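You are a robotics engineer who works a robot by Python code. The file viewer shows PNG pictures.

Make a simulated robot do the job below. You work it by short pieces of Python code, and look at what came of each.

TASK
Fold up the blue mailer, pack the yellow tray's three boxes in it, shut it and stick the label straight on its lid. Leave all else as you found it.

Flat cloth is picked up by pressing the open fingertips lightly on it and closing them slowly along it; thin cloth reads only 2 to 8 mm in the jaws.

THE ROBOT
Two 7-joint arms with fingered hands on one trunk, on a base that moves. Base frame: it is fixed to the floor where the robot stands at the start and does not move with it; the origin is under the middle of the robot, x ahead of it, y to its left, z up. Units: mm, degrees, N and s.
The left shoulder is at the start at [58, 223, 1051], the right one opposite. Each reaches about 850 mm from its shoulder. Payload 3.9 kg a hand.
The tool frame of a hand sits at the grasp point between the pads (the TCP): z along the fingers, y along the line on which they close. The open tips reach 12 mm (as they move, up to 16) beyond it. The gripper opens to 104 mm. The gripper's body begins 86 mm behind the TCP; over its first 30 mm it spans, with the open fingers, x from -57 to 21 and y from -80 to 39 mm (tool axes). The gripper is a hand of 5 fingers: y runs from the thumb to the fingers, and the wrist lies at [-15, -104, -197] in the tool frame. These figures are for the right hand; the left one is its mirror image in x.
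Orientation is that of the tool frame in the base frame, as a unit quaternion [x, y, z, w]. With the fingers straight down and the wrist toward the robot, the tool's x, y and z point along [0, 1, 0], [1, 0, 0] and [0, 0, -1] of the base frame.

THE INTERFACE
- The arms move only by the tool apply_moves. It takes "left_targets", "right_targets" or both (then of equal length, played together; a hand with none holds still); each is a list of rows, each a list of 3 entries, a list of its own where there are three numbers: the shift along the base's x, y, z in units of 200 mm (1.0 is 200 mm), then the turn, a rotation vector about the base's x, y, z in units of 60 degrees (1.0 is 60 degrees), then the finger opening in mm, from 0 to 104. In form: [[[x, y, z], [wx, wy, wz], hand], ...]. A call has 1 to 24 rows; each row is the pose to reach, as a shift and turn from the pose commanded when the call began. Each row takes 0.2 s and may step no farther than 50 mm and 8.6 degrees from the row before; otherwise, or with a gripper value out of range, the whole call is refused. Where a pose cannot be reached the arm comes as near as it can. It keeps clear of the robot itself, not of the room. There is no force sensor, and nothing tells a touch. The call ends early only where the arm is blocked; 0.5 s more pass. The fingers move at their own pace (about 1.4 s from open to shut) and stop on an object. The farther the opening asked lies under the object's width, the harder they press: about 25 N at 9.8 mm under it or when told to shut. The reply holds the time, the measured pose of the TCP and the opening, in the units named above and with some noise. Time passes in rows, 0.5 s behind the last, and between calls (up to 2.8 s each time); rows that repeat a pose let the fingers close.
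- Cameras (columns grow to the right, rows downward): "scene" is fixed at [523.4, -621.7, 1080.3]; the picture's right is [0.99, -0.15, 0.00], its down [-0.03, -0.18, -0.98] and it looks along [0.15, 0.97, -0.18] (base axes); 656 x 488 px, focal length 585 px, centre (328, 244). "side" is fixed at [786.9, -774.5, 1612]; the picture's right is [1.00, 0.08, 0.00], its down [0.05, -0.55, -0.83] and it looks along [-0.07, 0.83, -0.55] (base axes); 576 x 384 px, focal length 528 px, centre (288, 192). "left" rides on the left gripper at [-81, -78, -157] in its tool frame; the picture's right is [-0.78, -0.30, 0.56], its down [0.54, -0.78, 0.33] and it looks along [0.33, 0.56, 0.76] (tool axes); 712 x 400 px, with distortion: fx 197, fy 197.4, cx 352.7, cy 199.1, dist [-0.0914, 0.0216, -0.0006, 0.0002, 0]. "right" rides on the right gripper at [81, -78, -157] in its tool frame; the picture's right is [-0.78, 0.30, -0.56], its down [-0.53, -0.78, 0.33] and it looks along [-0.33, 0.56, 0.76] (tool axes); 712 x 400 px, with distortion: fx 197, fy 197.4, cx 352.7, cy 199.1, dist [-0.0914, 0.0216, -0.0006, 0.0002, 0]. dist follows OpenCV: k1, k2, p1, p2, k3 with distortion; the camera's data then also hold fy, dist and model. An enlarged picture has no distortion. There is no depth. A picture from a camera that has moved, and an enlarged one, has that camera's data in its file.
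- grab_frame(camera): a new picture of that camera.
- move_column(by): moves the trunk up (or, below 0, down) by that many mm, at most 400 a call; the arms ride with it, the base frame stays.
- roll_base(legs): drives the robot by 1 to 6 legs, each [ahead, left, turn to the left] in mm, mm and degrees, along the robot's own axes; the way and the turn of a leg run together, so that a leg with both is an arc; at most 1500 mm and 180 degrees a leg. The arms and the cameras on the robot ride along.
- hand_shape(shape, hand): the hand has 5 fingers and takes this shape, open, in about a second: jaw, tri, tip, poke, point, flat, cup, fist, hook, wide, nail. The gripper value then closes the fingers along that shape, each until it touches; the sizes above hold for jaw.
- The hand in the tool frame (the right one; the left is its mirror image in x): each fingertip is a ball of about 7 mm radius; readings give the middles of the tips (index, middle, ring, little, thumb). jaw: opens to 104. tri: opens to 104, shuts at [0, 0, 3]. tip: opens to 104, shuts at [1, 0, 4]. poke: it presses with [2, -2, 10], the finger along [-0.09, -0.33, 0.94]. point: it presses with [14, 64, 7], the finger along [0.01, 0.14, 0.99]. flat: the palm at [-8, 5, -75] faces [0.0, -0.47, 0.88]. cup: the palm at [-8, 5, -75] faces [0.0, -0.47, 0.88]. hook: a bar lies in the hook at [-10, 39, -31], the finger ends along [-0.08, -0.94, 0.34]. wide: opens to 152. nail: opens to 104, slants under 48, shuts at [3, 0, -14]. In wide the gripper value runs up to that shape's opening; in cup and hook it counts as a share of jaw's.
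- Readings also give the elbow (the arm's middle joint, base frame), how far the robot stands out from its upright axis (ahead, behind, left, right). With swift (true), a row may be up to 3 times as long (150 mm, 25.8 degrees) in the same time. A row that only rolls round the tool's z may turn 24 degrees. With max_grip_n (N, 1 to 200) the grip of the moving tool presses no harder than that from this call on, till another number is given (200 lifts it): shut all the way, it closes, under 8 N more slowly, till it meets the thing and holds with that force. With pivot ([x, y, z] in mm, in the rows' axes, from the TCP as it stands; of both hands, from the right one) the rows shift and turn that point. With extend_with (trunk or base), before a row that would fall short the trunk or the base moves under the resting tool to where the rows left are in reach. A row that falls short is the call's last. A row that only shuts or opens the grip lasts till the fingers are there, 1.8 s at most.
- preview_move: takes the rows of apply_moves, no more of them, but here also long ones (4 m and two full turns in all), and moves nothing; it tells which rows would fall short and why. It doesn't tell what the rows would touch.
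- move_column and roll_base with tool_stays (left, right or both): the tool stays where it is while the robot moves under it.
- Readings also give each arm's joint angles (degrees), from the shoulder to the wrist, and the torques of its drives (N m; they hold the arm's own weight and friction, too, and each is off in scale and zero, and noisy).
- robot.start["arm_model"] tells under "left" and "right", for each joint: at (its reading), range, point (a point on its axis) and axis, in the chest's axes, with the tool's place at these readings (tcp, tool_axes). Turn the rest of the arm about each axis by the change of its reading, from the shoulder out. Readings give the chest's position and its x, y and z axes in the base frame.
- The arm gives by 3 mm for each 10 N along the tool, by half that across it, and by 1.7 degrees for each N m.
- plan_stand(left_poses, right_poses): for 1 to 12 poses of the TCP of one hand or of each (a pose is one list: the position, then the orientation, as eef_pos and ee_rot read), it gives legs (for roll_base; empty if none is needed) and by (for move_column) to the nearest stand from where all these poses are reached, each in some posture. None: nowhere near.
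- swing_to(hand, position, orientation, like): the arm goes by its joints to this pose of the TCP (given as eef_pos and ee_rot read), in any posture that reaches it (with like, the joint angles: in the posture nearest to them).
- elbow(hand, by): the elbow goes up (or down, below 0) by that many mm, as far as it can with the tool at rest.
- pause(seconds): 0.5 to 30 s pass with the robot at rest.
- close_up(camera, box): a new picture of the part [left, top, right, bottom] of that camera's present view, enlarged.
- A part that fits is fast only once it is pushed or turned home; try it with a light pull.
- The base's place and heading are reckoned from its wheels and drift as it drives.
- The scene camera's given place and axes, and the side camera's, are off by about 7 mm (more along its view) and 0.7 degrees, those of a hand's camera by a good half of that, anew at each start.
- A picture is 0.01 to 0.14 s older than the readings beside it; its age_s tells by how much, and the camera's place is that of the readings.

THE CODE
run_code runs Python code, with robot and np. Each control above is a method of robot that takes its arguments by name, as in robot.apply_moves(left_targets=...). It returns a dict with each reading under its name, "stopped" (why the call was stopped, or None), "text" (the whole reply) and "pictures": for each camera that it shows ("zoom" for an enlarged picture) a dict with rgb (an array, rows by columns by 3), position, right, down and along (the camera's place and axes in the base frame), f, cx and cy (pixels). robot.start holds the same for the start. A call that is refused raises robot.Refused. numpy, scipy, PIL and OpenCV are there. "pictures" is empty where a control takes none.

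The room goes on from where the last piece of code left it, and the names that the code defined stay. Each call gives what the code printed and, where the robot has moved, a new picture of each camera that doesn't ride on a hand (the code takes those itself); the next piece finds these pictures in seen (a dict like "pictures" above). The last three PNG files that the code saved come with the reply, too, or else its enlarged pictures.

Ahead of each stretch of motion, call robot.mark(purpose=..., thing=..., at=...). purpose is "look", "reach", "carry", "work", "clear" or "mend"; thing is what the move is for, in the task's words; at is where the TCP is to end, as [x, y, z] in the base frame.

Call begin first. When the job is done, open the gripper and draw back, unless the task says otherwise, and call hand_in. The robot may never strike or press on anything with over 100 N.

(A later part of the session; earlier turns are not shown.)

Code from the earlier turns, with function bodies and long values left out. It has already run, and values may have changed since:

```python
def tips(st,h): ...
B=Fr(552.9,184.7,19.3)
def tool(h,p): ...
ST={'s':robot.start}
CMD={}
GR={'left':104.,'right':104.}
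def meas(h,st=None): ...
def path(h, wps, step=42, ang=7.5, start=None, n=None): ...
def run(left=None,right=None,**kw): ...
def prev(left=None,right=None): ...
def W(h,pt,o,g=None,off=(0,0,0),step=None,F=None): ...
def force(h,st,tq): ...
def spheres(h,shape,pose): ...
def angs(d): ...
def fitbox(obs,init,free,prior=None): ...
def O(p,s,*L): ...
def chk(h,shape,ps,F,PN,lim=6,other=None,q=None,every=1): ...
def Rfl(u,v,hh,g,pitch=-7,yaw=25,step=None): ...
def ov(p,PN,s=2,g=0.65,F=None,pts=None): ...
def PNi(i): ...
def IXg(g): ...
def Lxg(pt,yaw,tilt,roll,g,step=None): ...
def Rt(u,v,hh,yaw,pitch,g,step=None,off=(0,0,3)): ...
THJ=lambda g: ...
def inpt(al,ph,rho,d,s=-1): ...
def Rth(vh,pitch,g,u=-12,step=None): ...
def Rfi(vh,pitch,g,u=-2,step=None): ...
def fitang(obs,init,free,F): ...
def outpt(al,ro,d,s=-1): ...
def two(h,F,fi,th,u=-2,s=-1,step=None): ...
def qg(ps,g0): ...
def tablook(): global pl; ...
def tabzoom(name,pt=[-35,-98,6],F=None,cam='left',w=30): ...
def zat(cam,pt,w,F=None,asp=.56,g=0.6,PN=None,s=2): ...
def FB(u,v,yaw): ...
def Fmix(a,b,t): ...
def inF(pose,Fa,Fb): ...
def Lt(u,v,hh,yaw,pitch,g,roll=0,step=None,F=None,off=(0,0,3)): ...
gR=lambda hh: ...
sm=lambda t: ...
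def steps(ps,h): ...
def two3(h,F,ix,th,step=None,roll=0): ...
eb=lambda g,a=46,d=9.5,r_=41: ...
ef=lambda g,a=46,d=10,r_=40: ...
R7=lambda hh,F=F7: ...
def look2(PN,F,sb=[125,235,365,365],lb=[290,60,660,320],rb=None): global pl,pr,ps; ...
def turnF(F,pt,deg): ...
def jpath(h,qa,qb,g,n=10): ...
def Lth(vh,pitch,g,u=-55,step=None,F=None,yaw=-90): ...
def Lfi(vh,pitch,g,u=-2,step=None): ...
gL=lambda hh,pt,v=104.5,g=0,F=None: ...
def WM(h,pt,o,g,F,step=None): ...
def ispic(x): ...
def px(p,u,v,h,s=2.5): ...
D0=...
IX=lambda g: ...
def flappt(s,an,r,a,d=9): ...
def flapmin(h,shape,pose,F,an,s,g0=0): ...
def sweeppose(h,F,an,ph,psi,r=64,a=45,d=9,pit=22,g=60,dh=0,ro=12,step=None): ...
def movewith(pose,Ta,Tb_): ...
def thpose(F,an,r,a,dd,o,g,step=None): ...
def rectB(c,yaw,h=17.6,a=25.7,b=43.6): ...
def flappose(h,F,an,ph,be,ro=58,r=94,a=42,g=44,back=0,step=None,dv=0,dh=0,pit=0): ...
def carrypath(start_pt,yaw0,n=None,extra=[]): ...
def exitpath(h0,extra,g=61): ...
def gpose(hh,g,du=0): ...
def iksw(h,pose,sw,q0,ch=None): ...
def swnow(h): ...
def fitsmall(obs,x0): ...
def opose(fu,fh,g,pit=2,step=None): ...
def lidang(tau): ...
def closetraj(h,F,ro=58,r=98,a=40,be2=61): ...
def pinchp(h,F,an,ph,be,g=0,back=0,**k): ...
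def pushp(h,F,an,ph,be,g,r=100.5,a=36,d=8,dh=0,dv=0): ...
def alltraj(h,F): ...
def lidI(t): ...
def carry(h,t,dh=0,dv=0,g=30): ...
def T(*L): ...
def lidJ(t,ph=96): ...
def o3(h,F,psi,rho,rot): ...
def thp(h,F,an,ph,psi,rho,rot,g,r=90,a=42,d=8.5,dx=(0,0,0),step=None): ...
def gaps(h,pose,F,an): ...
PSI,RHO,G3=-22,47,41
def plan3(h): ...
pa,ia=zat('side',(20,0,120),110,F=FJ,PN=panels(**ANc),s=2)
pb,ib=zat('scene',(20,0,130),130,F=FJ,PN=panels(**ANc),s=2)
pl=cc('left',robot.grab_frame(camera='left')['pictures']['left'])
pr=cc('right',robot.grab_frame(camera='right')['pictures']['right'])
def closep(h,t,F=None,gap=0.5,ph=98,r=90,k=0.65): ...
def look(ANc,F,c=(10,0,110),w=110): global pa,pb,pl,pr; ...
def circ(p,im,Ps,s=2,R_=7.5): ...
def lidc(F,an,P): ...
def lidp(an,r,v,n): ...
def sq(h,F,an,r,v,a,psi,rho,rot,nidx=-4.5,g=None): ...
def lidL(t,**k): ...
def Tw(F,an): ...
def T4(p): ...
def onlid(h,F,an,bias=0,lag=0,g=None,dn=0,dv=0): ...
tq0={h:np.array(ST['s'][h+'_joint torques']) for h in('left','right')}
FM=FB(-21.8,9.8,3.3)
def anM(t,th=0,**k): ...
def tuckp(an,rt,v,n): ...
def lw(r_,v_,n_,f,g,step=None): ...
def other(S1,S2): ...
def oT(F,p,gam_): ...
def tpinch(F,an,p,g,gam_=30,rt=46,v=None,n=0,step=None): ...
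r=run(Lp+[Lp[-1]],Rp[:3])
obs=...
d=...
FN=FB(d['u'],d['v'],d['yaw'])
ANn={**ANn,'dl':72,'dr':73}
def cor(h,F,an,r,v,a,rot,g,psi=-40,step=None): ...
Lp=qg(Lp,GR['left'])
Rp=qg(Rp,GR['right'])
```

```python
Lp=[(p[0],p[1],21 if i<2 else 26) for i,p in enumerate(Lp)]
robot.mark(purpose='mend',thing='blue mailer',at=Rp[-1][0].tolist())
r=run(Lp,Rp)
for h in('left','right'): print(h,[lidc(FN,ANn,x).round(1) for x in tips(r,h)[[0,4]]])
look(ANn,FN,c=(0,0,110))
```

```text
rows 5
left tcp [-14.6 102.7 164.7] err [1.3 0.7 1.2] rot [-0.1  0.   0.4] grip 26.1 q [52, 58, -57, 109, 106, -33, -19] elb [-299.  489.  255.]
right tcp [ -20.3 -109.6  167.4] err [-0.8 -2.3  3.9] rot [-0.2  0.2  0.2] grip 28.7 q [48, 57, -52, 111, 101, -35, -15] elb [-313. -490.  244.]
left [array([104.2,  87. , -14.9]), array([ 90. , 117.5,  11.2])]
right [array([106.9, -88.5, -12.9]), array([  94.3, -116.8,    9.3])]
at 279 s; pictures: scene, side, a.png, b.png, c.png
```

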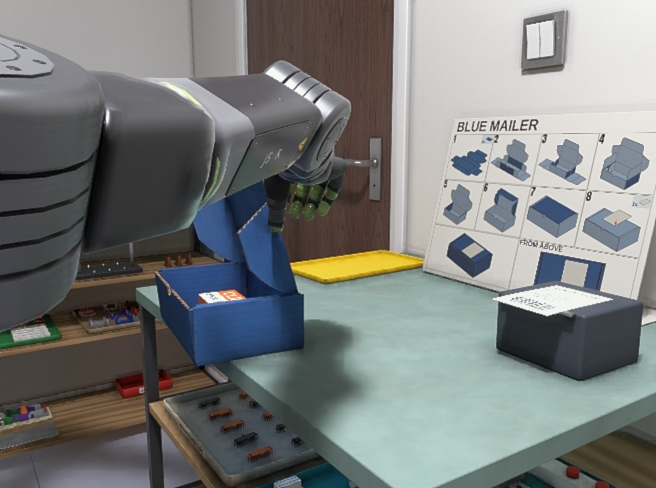

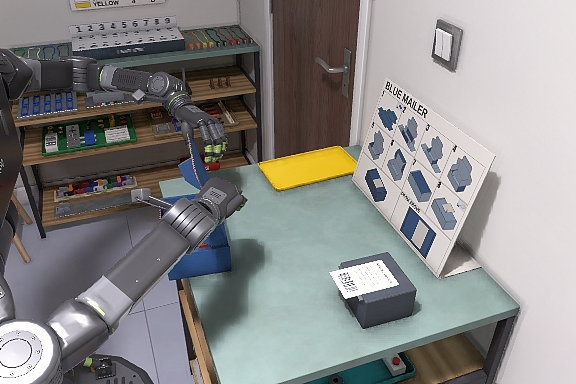

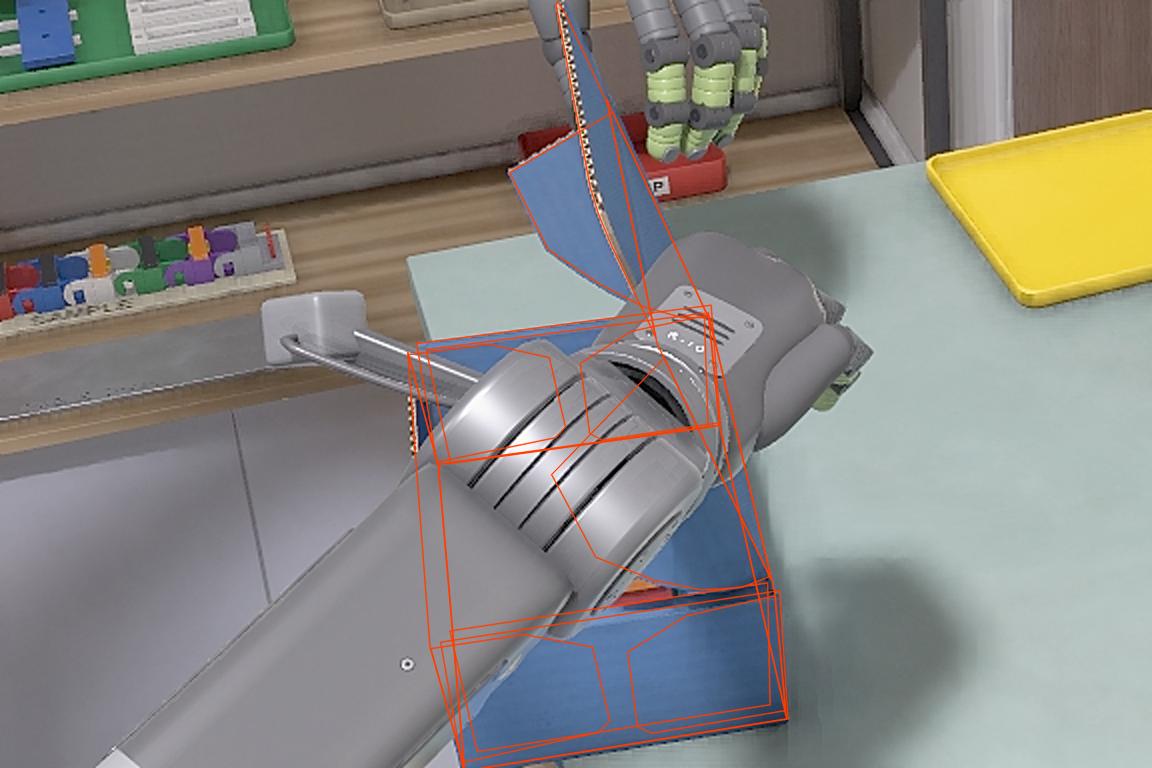

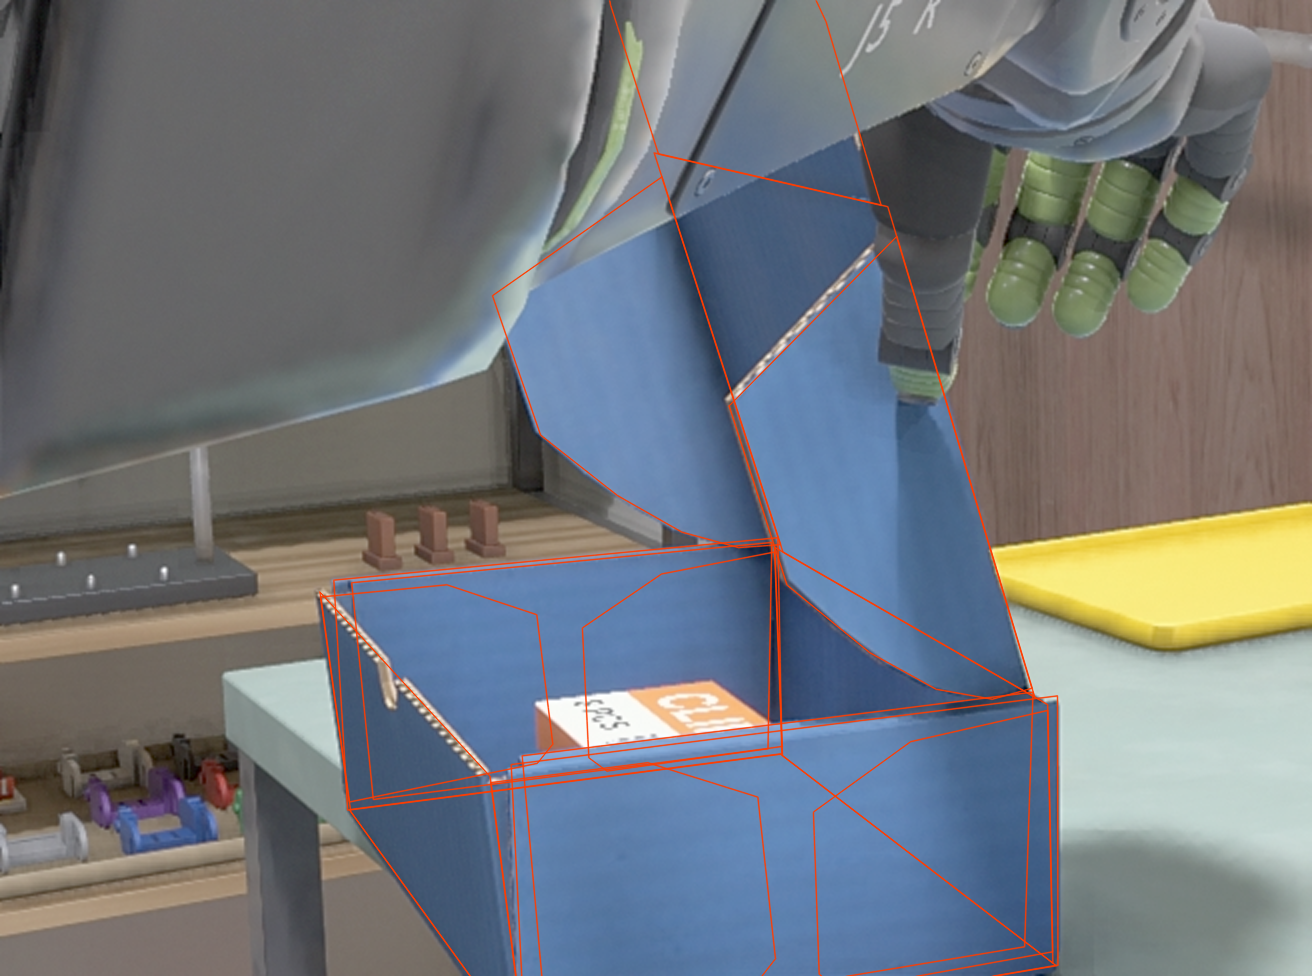

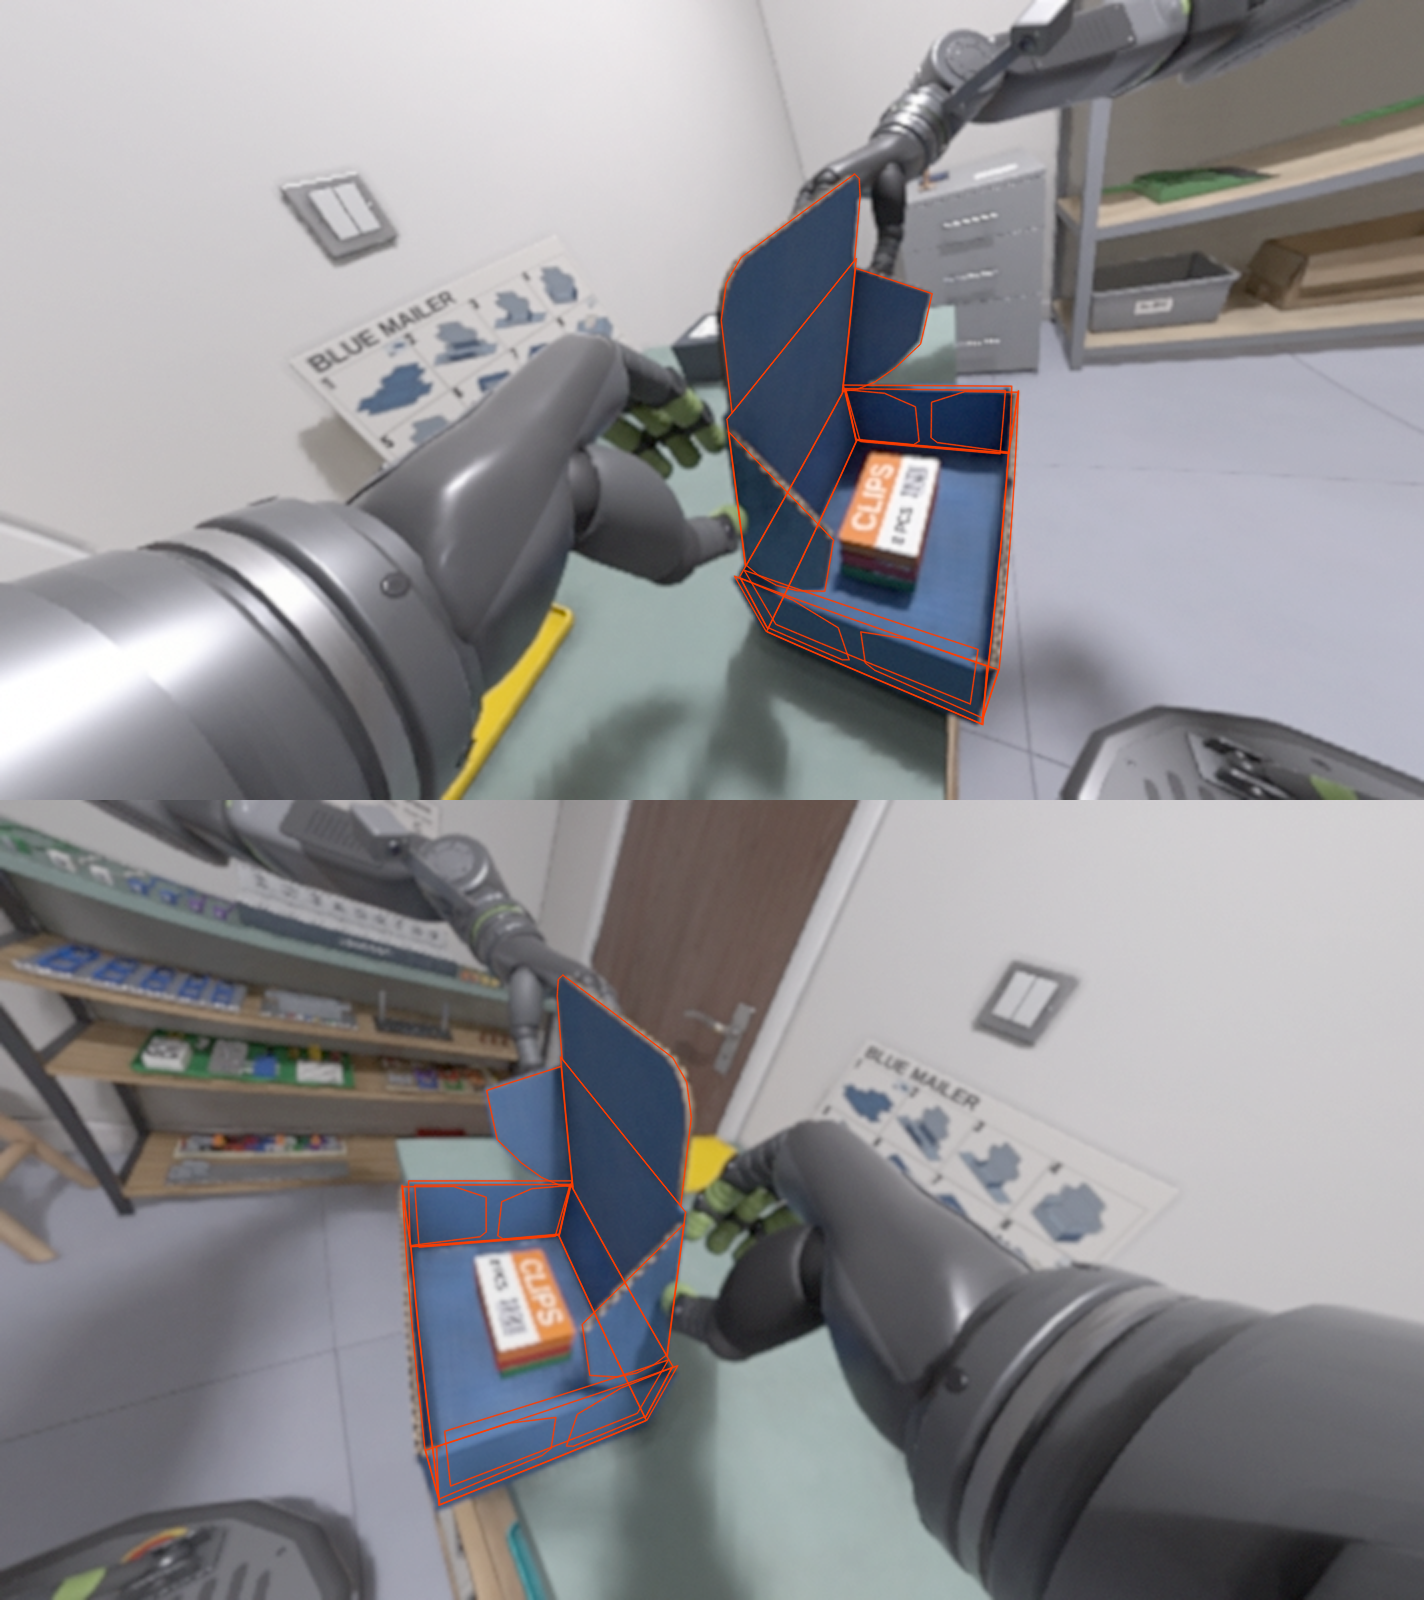

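```python
FO=FB(40,5,2)
def Fmix(f): return FB(-59.4+f*99.4,-1.9+f*6.9,-1+f*3)
def up(p_,dz): return (p_[0]+[0,0,dz],)+tuple(p_[1:])
PS={}
for h in('left','right'):
    dz0=-2.5 if h=='right' else -0.5; dvv=-1 if h=='right' else 0
    a=[up(cor(h,FN,ANn,90,v_+dvv,a_,38,26),dz0*k) for v_,a_,k in((109,12.5,.5),(103,12,1),(98.5,11,1))]
    b=[up(cor(h,Fmix(f),ANn,90,98.5+dvv,11,38,26),dz0+z) for f,z in((0.03,5),(0.17,7),(0.39,7),(0.62,7),(0.84,6),(0.97,3),(1,0))]
    PS[h]=a+b; print(steps(PS[h],h))
robot.mark(purpose='mend',thing='blue mailer',at=PS['right'][-1][0].tolist())
r=run(PS['left'],PS['right'])
ANo={**ANn,'dl':100,'dr':100}
for h in('left','right'): print(h,[lidc(FO,ANo,x).round(1) for x in tips(r,h)[[0,4]]],r[h+'_fingertips'][4])
look(ANo,FO,c=(0,0,110))
```

```text
(np.float64(21.92035488165444), np.float64(0.6899999999999957))
(np.float64(23.975528408088064), np.float64(0.689999999999998))
rows 10
left tcp [ 82.6  95.5 164.3] err [2.9 2.9 1. ] rot [-0.  -0.2  0.3] grip 25.1 q [58, 45, -57, 89, 107, -39, -24] elb [-246.  441.  245.]
right tcp [ 85.1 -82.8 163.2] err [-0.6 -4.2  1.9] rot [-0.2  0.1  0.2] grip 25.8 q [58, 38, -52, 83, 107, -47, -30] elb [-231. -413.  228.]
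left [array([103.1,  70.6, -17.3]), array([89.9, 99.7,  8.5])] [-1.3, -20.3, 2.8]
right [array([102.6, -70.8, -12.7]), array([ 90.4, -99.3,  11.3])] [1.3, -18.9, 2.7]
at 281 s; pictures: scene, side, a.png, b.png, c.png
```

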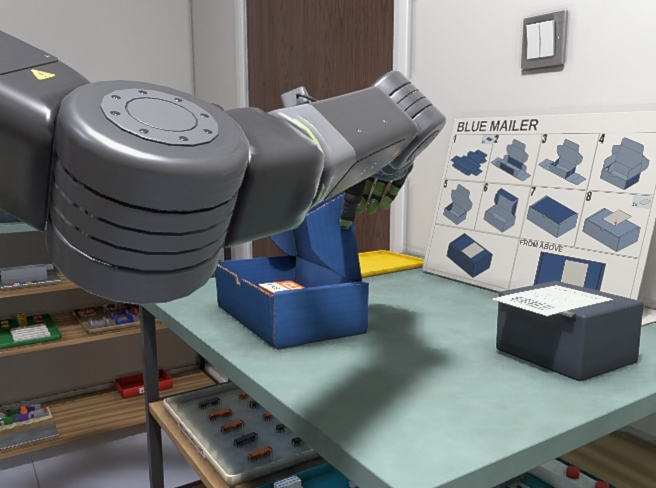

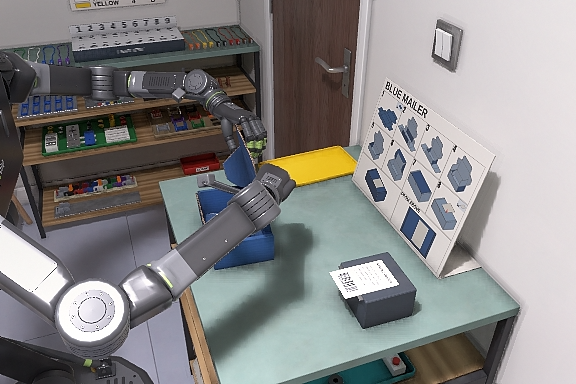

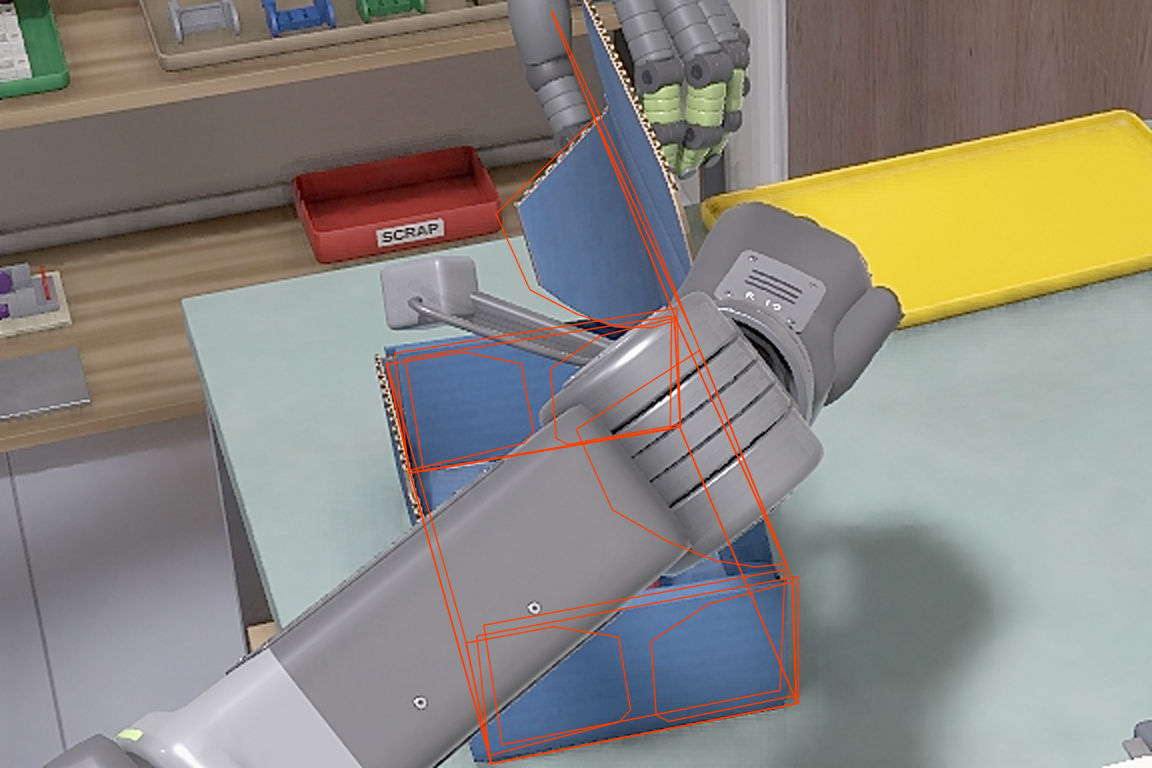

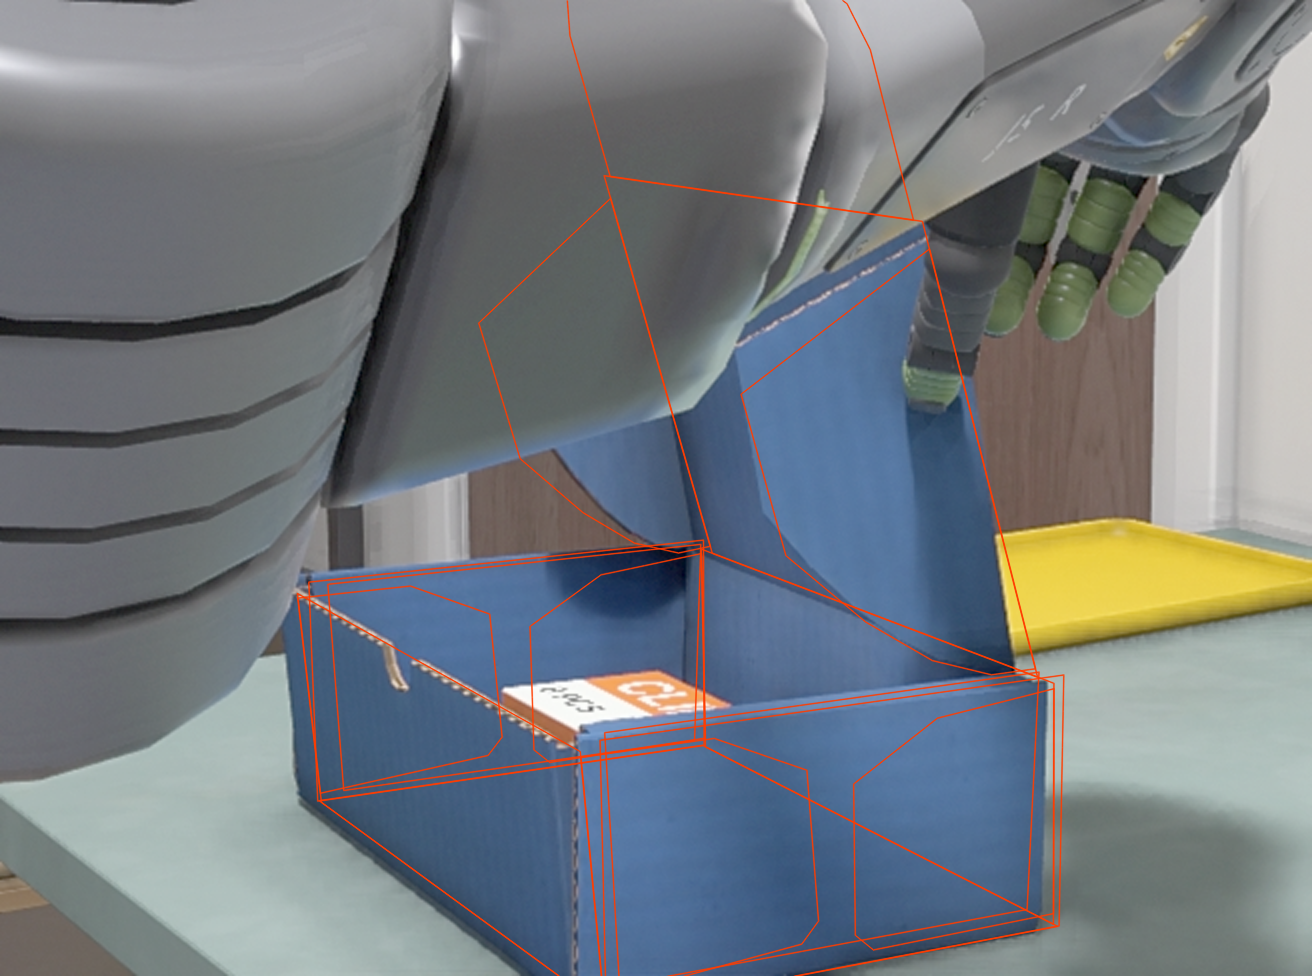

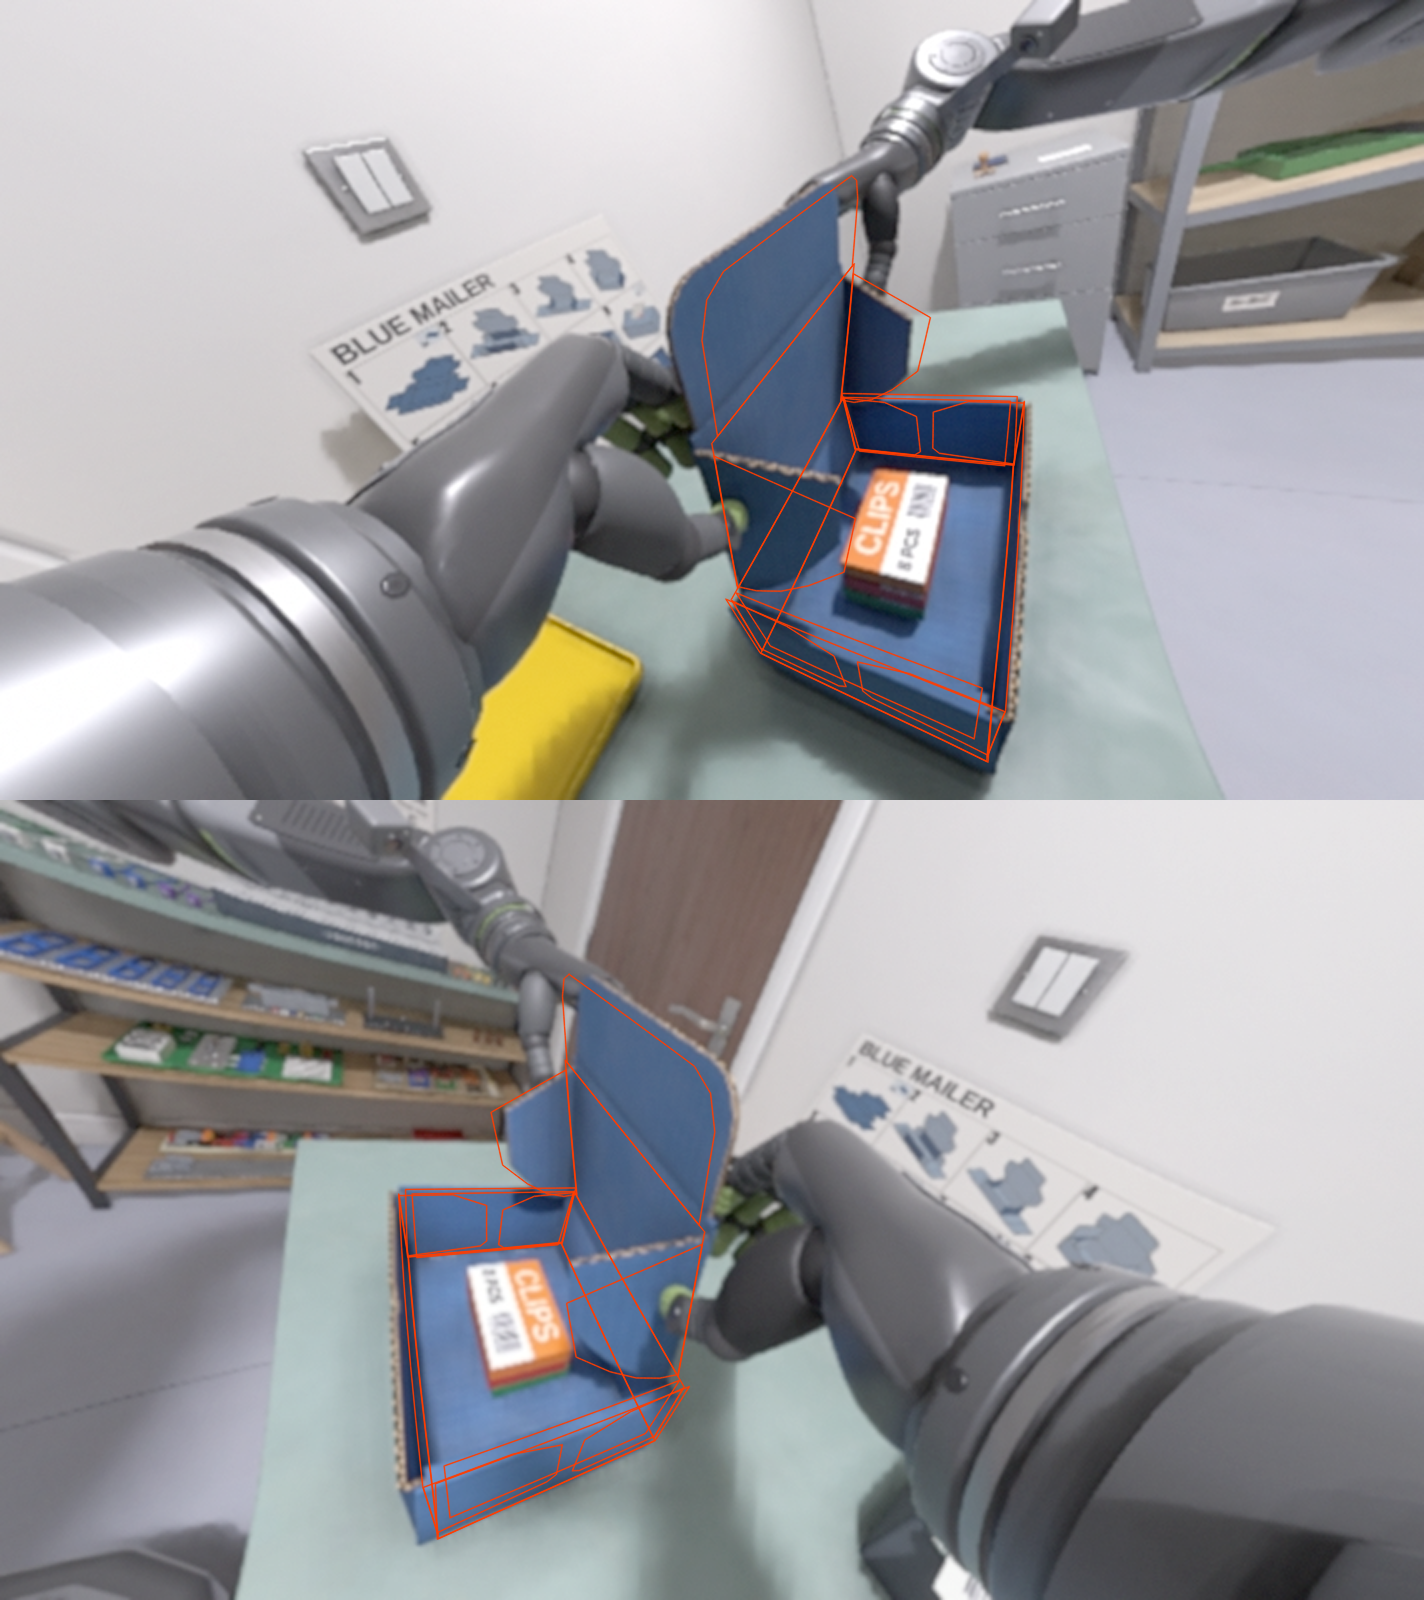

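```python
obs=O(pa,2,(516,205,'dustl',(237,156,1.5)),(540,285,'dustl',(192,156,1.5)),(604,110,'dustl',(257,97.5,1.5)),(787,706,'floor',(67.5,-108.5,0)),(787,578,'outr',(68,-177.5,0.5)),(378,356,'front',(-134.5,105.5,1.5)),(473,759,'floor',(-67,-108,0)))+\
O(pb,2,(737,345,'dustr',(237,-156,1.5)),(765,514,'dustr',(192,-156,1.5)),(560,745,'front',(-134.5,-105.5,1.5)),(298,797,'floor',(-67,105.5,0)),(1046,679,'outr',(68,-177.5,0.5)),(1042,930,'floor',(67.5,-108.5,0)))+\
O(pr,2,(506,1108-800,'dustl',(237,156,1.5)),(393,1193-800,'front',(-134.5,105.5,1.5)),(400,1488-800,'front',(-134.5,-105.5,1.5)),(572,1262-800,'dustr',(237,-156,1.5)),(418,1543-800,'floor',(-67,-108,0)),(714,1223-800,'lid',(264.5,-97.5,1.5)))+\
O(pl,2,(912,320,'dustr',(237,-156,1.5)),(691,440,'lid',(264.5,97.5,1.5)),(1013,719,'front',(-134.5,105.5,1.5)),(1029,404,'front',(-134.5,-105.5,1.5)),(842,481,'dustl',(237,156,1.5)),(994,772,'floor',(-67,108,0)))
d=fitbox(obs,{**D0,'u':35,'v':5,'yaw':2,'dl':110,'dr':110,'fw':85.5,'bw':90,'lid':12},['u','v','yaw','bw','lid','fw','dl','dr'])
d2=fitbox(obs,d,['u','v','yaw','bw','lid','fw','dl','dr','h','pitch'])
FP=FB(d['u'],d['v'],d['yaw']); ANp=angs(d)
for h in('left','right'): print(h,[lidc(FP,ANp,x).round(1) for x in tips(ST['s'],h)[[0,1,4]]])
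```

```text
{'u': 35.0, 'v': 6.7, 'yaw': 1.5, 'bw': 90.6, 'lid': 10.6, 'fw': 86.3, 'dl': 113.0, 'dr': 115.1} res [1.  0.8 1.8 1.3 1.5 1.3 2.9 1.8 0.4 1.5 3.6 0.9 1.2 0.5 1.4 3.4 1.6 2.9 0.5 1.6 0.9 0.3 1.7 0.2 0.8]
{'u': 34.8, 'v': 6.6, 'yaw': 1.5, 'bw': 90.9, 'lid': 10.8, 'fw': 85.8, 'dl': 112.9, 'dr': 115.2, 'h': 0.7, 'pitch': 0.5} res [1.  0.8 1.8 1.5 1.1 0.3 2.  1.8 0.4 0.8 2.6 0.8 1.3 0.5 2.3 3.4 1.6 2.7 0.5 1.6 1.  0.3 2.6 0.2 0.8]
left [array([103.4,  69.2, -11.9]), array([ 95.5,  78.4, -24.1]), array([87.9, 98.1, 12.8])]
right [array([102.3, -72.3,  -8.5]), array([ 94.8, -81.4, -21.2]), array([  87.9, -101. ,   14.1])]
at 281 s; pictures: none, as the robot has not moved
```

```python
FP=FB(35,6,1.6); ANp={**ANp,'bw':90.6,'lid':10.6}
def lidP(t,**k):
    bw=float(np.clip(90.6+(t-11.2)*0.25,90.6,92.2)); return {**ANp,'bw':bw,'lid':t-(bw-90),**k}
REL={h:np.linalg.inv(Tw(FP,ANp))@T4(CMD[h]) for h in('left','right')}
SEQ=[(12.5,5,0,1),(18,8,0,2.5),(25,9,1,3),(32,9,4,3),(39,9,8,3),(46,9,12,3)]
def idxp(h,F,an,r,v,n,psi,rho,rot,g,step=None):
    s=1 if h=='left' else -1
    return W(h,lidp(an,r,s*v,n),o3(h,F,psi,rho,rot),g,IX(g),F=F,step=step)
SEQ2=[(53,72,-45,47,60,33),(60,74,-51,47,60,41),(67,74,-55,47,60,46),(74,74,-55,47,62,46),(80,74,-55,47,64,46)]
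PS={}
for h in('left','right'):
    a=[onlid(h,FP,lidP(t),b+(1 if h=='right' else 0),lag,dn=dn) for t,b,lag,dn in SEQ]
    il=lidc(FP,lidP(46),a[-1][0]+a[-1][1]@tool(h,IX(26))); print(h,'index at 46',il)
    b=[idxp(h,FP,lidP(t),il[0]-1,v_,-8.5,psi,rho,rot,g) for t,v_,psi,rho,rot,g in SEQ2]
    PS[h]=a+b; print(steps(PS[h],h)); q=np.array(ST['s'][h+'_joint angles']); sw0=swnow(h)
    for p_,t in zip(PS[h],[x[0] for x in SEQ+SEQ2]):
        an=lidP(t,dl=88,dr=88); q,e,sw,E_=iksw(h,p_,sw0,q); S=spheres(h,'jaw',p_)
        if h=='left' or t>70: print(t,q.round(0),round(e,1),[lidc(FP,an,S[k][-1,:3]).round(0) for k in('thumb','index')],FP.l(S['thumb'][-1,:3]).round(0),gaps(h,p_,FP,an))
prev(PS['left'],PS['right'])
```

```text
left index at 46 [92.  67.2 -7. ]
(np.float64(13.30535850199243), np.float64(6.0))
12.5 [ 57.  45. -57.  89. 107. -37. -27.] 0.0 [array([82., 98., 16.]), array([98., 67., -8.])] [ 32.  98. 146.] {'index': 'lid:-0.4', 'middle': 'lid:11.8', 'ring': 'lid:24.4', 'thumb': 'dustl:-8.0', 'palm': 'tuck:20.2'}
18 [ 53.  47. -55.  94. 105. -33. -30.] 0.0 [array([79., 98., 18.]), array([95., 67., -7.])] [ 23.  98. 139.] {'index': 'lid:-1.9', 'middle': 'lid:10.3', 'ring': 'lid:22.9', 'thumb': 'dustl:-8.0', 'palm': 'tuck:19.7'}
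25 [ 48.  48. -53.  98. 104. -28. -35.] 0.0 [array([79., 98., 18.]), array([94., 67., -6.])] [ 15.  98. 132.] {'index': 'lid:-2.2', 'middle': 'lid:9.8', 'ring': 'lid:22.2', 'thumb': 'dustl:-7.9', 'palm': 'tuck:20.0'}
32 [ 45.  49. -52. 101. 103. -25. -39.] 0.0 [array([79., 98., 19.]), array([93., 67., -7.])] [  6.  98. 126.] {'index': 'lid:-1.9', 'middle': 'lid:9.7', 'ring': 'lid:21.8', 'thumb': 'dustl:-7.9', 'palm': 'tuck:21.7'}
39 [ 41.  50. -50. 103. 104. -22. -43.] 0.0 [array([80., 98., 19.]), array([93., 67., -7.])] [ -1.  98. 119.] {'index': 'lid:-1.5', 'middle': 'lid:9.5', 'ring': 'lid:21.2', 'thumb': 'dustl:-7.9', 'palm': 'tuck:24.5'}
46 [ 38.  50. -49. 104. 105. -20. -49.] 0.0 [array([82., 98., 20.]), array([92., 67., -7.])] [ -8.  98. 111.] {'index': 'lid:-1.2', 'middle': 'lid:9.1', 'ring': 'lid:20.3', 'thumb': 'dustl:-7.9'}
53 [ 39.  51. -49. 104. 103. -26. -48.] 0.0 [array([ 84., 110.,  21.]), array([91., 71., -9.])] [-15. 110. 102.] {'index': 'lid:0.2', 'middle': 'lid:9.9', 'ring': 'lid:20.8', 'thumb': 'dustl:3.1'}
60 [ 40.  51. -49. 104. 100. -31. -48.] 0.0 [array([ 88., 121.,  23.]), array([91., 74., -9.])] [-23. 121.  93.] {'index': 'lid:0.1', 'middle': 'lid:9.2', 'ring': 'lid:19.9', 'thumb': 'dustl:14.2'}
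67 [ 40.  51. -49. 104.  97. -34. -48.] 0.0 [array([ 91., 127.,  23.]), array([91., 74., -9.])] [-29. 127.  84.] {'index': 'lid:0.1', 'middle': 'lid:8.0', 'ring': 'lid:18.0', 'thumb': 'outl:14.7'}
74 [ 37.  51. -48. 105.  97. -32. -50.] 0.0 [array([ 94., 127.,  22.]), array([91., 74., -9.])] [-32. 127.  73.] {'index': 'lid:0.1', 'middle': 'lid:6.8', 'ring': 'lid:15.7', 'thumb': 'outl:11.3'}
80 [ 35.  51. -47. 105.  97. -30. -54.] 0.0 [array([ 96., 127.,  22.]), array([91., 74., -9.])] [-34. 127.  64.] {'index': 'lid:0.1', 'middle': 'lid:5.8', 'ring': 'lid:13.8', 'thumb': 'outl:11.2'}
right index at 46 [ 88.9 -67.8  -7.5]
(np.float64(13.217959230557458), np.float64(6.000000000000001))
74 [ 38.  45. -45. 100.  97. -39. -54.] 0.0 [array([  91., -127.,   22.]), array([ 88., -74.,  -9.])] [ -29. -127.   72.] {'index': 'lid:0.1', 'middle': 'lid:6.8', 'ring': 'lid:15.7', 'thumb': 'outr:11.2'}
80 [ 35.  45. -44. 101.  97. -37. -58.] 0.0 [array([  93., -127.,   22.]), array([ 88., -74.,  -9.])] [ -31. -127.   63.] {'index': 'lid:0.1', 'middle': 'lid:5.8', 'ring': 'lid:13.8', 'thumb': 'outr:11.2'}
rows 11 every row is in reach
left fingertips at the last pose, as now bent (base frame): [[531.0, 270.0, 907.0], [543.0, 282.0, 910.0], [553.0, 293.0, 917.0], [559.0, 306.0, 931.0], [513.0, 301.0, 888.0]]
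right fingertips at the last pose, as now bent (base frame): [[591.0, 116.0, 908.0], [608.0, 115.0, 911.0], [623.0, 113.0, 918.0], [636.0, 108.0, 932.0], [598.0, 81.0, 890.0]]
at 281 s; pictures: scene, side
```

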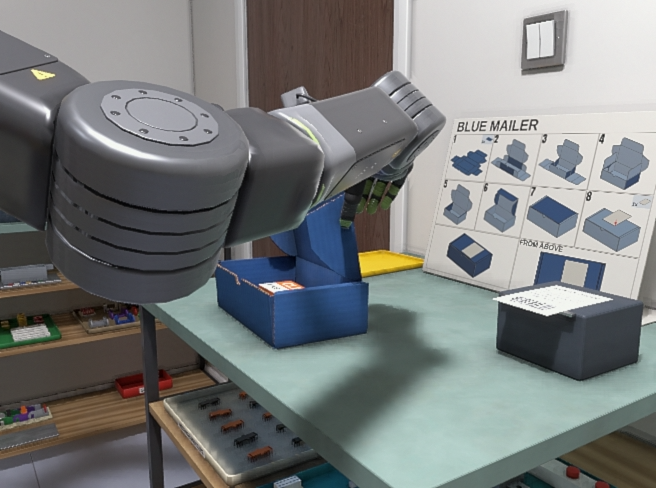

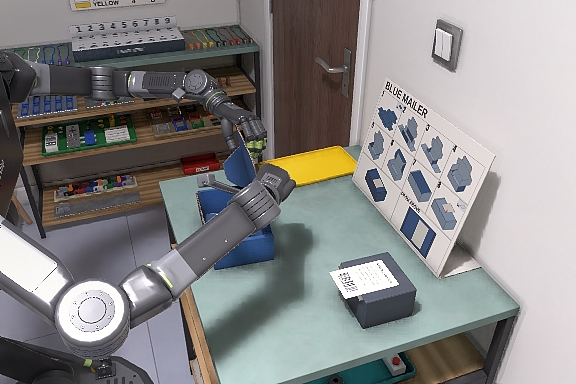

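```python
def part1(h,seq):
    out=[]
    for t,b,rot,a_,g in seq:
        out.append(cor(h,FP,lidP(t),88.5-b-(2 if h=='right' else 0),98.3-(0.5 if h=='right' else 0),a_,rot,g))
    return out
S1=[(12.5,5,38,14.5,22),(18,8,42,14.5,19),(25,9,47,14.5,19),(32,9,52,14.5,19),(39,9,56,14.5,19)]
PS={h:part1(h,S1) for h in('left','right')}
for h in PS: print(steps(PS[h],h),lidc(FP,lidP(39),PS[h][-1][0]+PS[h][-1][1]@tool(h,IX(19))))
robot.mark(purpose='work',thing='blue mailer lid',at=PS['right'][-1][0].tolist())
r=run(PS['left'],PS['right'])
an=lidP(39,dl=105,dr=105)
for h in('left','right'): print(h,[lidc(FP,an,x).round(1) for x in tips(r,h)[[0,4]]],r[h+'_fingertips'])
look(an,FP,c=(0,0,100))
```

```text
(np.float64(11.515350311134322), np.float64(4.999999999999998)) [89.4 72.3 -6.5]
(np.float64(11.333978121769187), np.float64(4.999999999999999)) [ 87.4 -71.8  -6.5]
rows 5
left tcp [ 42.6  96.9 136. ] err [0.1 2.4 1.7] rot [-0.5 -0.2  0.4] grip 22.7 q [43, 51, -52, 102, 106, -23, -43] elb [-300.  466.  214.]
right tcp [ 48.5 -84.4 135.9] err [-0.2 -3.1  3.2] rot [-0.3  0.1  0.1] grip 21.3 q [42, 44, -46, 97, 104, -32, -46] elb [-290. -438.  193.]
left [array([91.5, 76. , -7.1]), array([80.8, 99.7, 11.7])] [[-6.2, 15.7, 2.4], [10.9, 18.1, 3.0], [27.2, 13.7, -0.6], [43.6, 15.0, -12.3], [0.5, -15.7, 2.0]]
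right [array([ 88.4, -75.9,  -7.2]), array([  80.3, -101.1,   12.5])] [[5.2, 15.0, 4.4], [-10.5, 17.9, 4.0], [-27.1, 13.4, -0.6], [-41.8, 14.5, -12.5], [-0.1, -17.5, 1.8]]
at 283 s; pictures: scene, side, a.png, b.png, c.png
```

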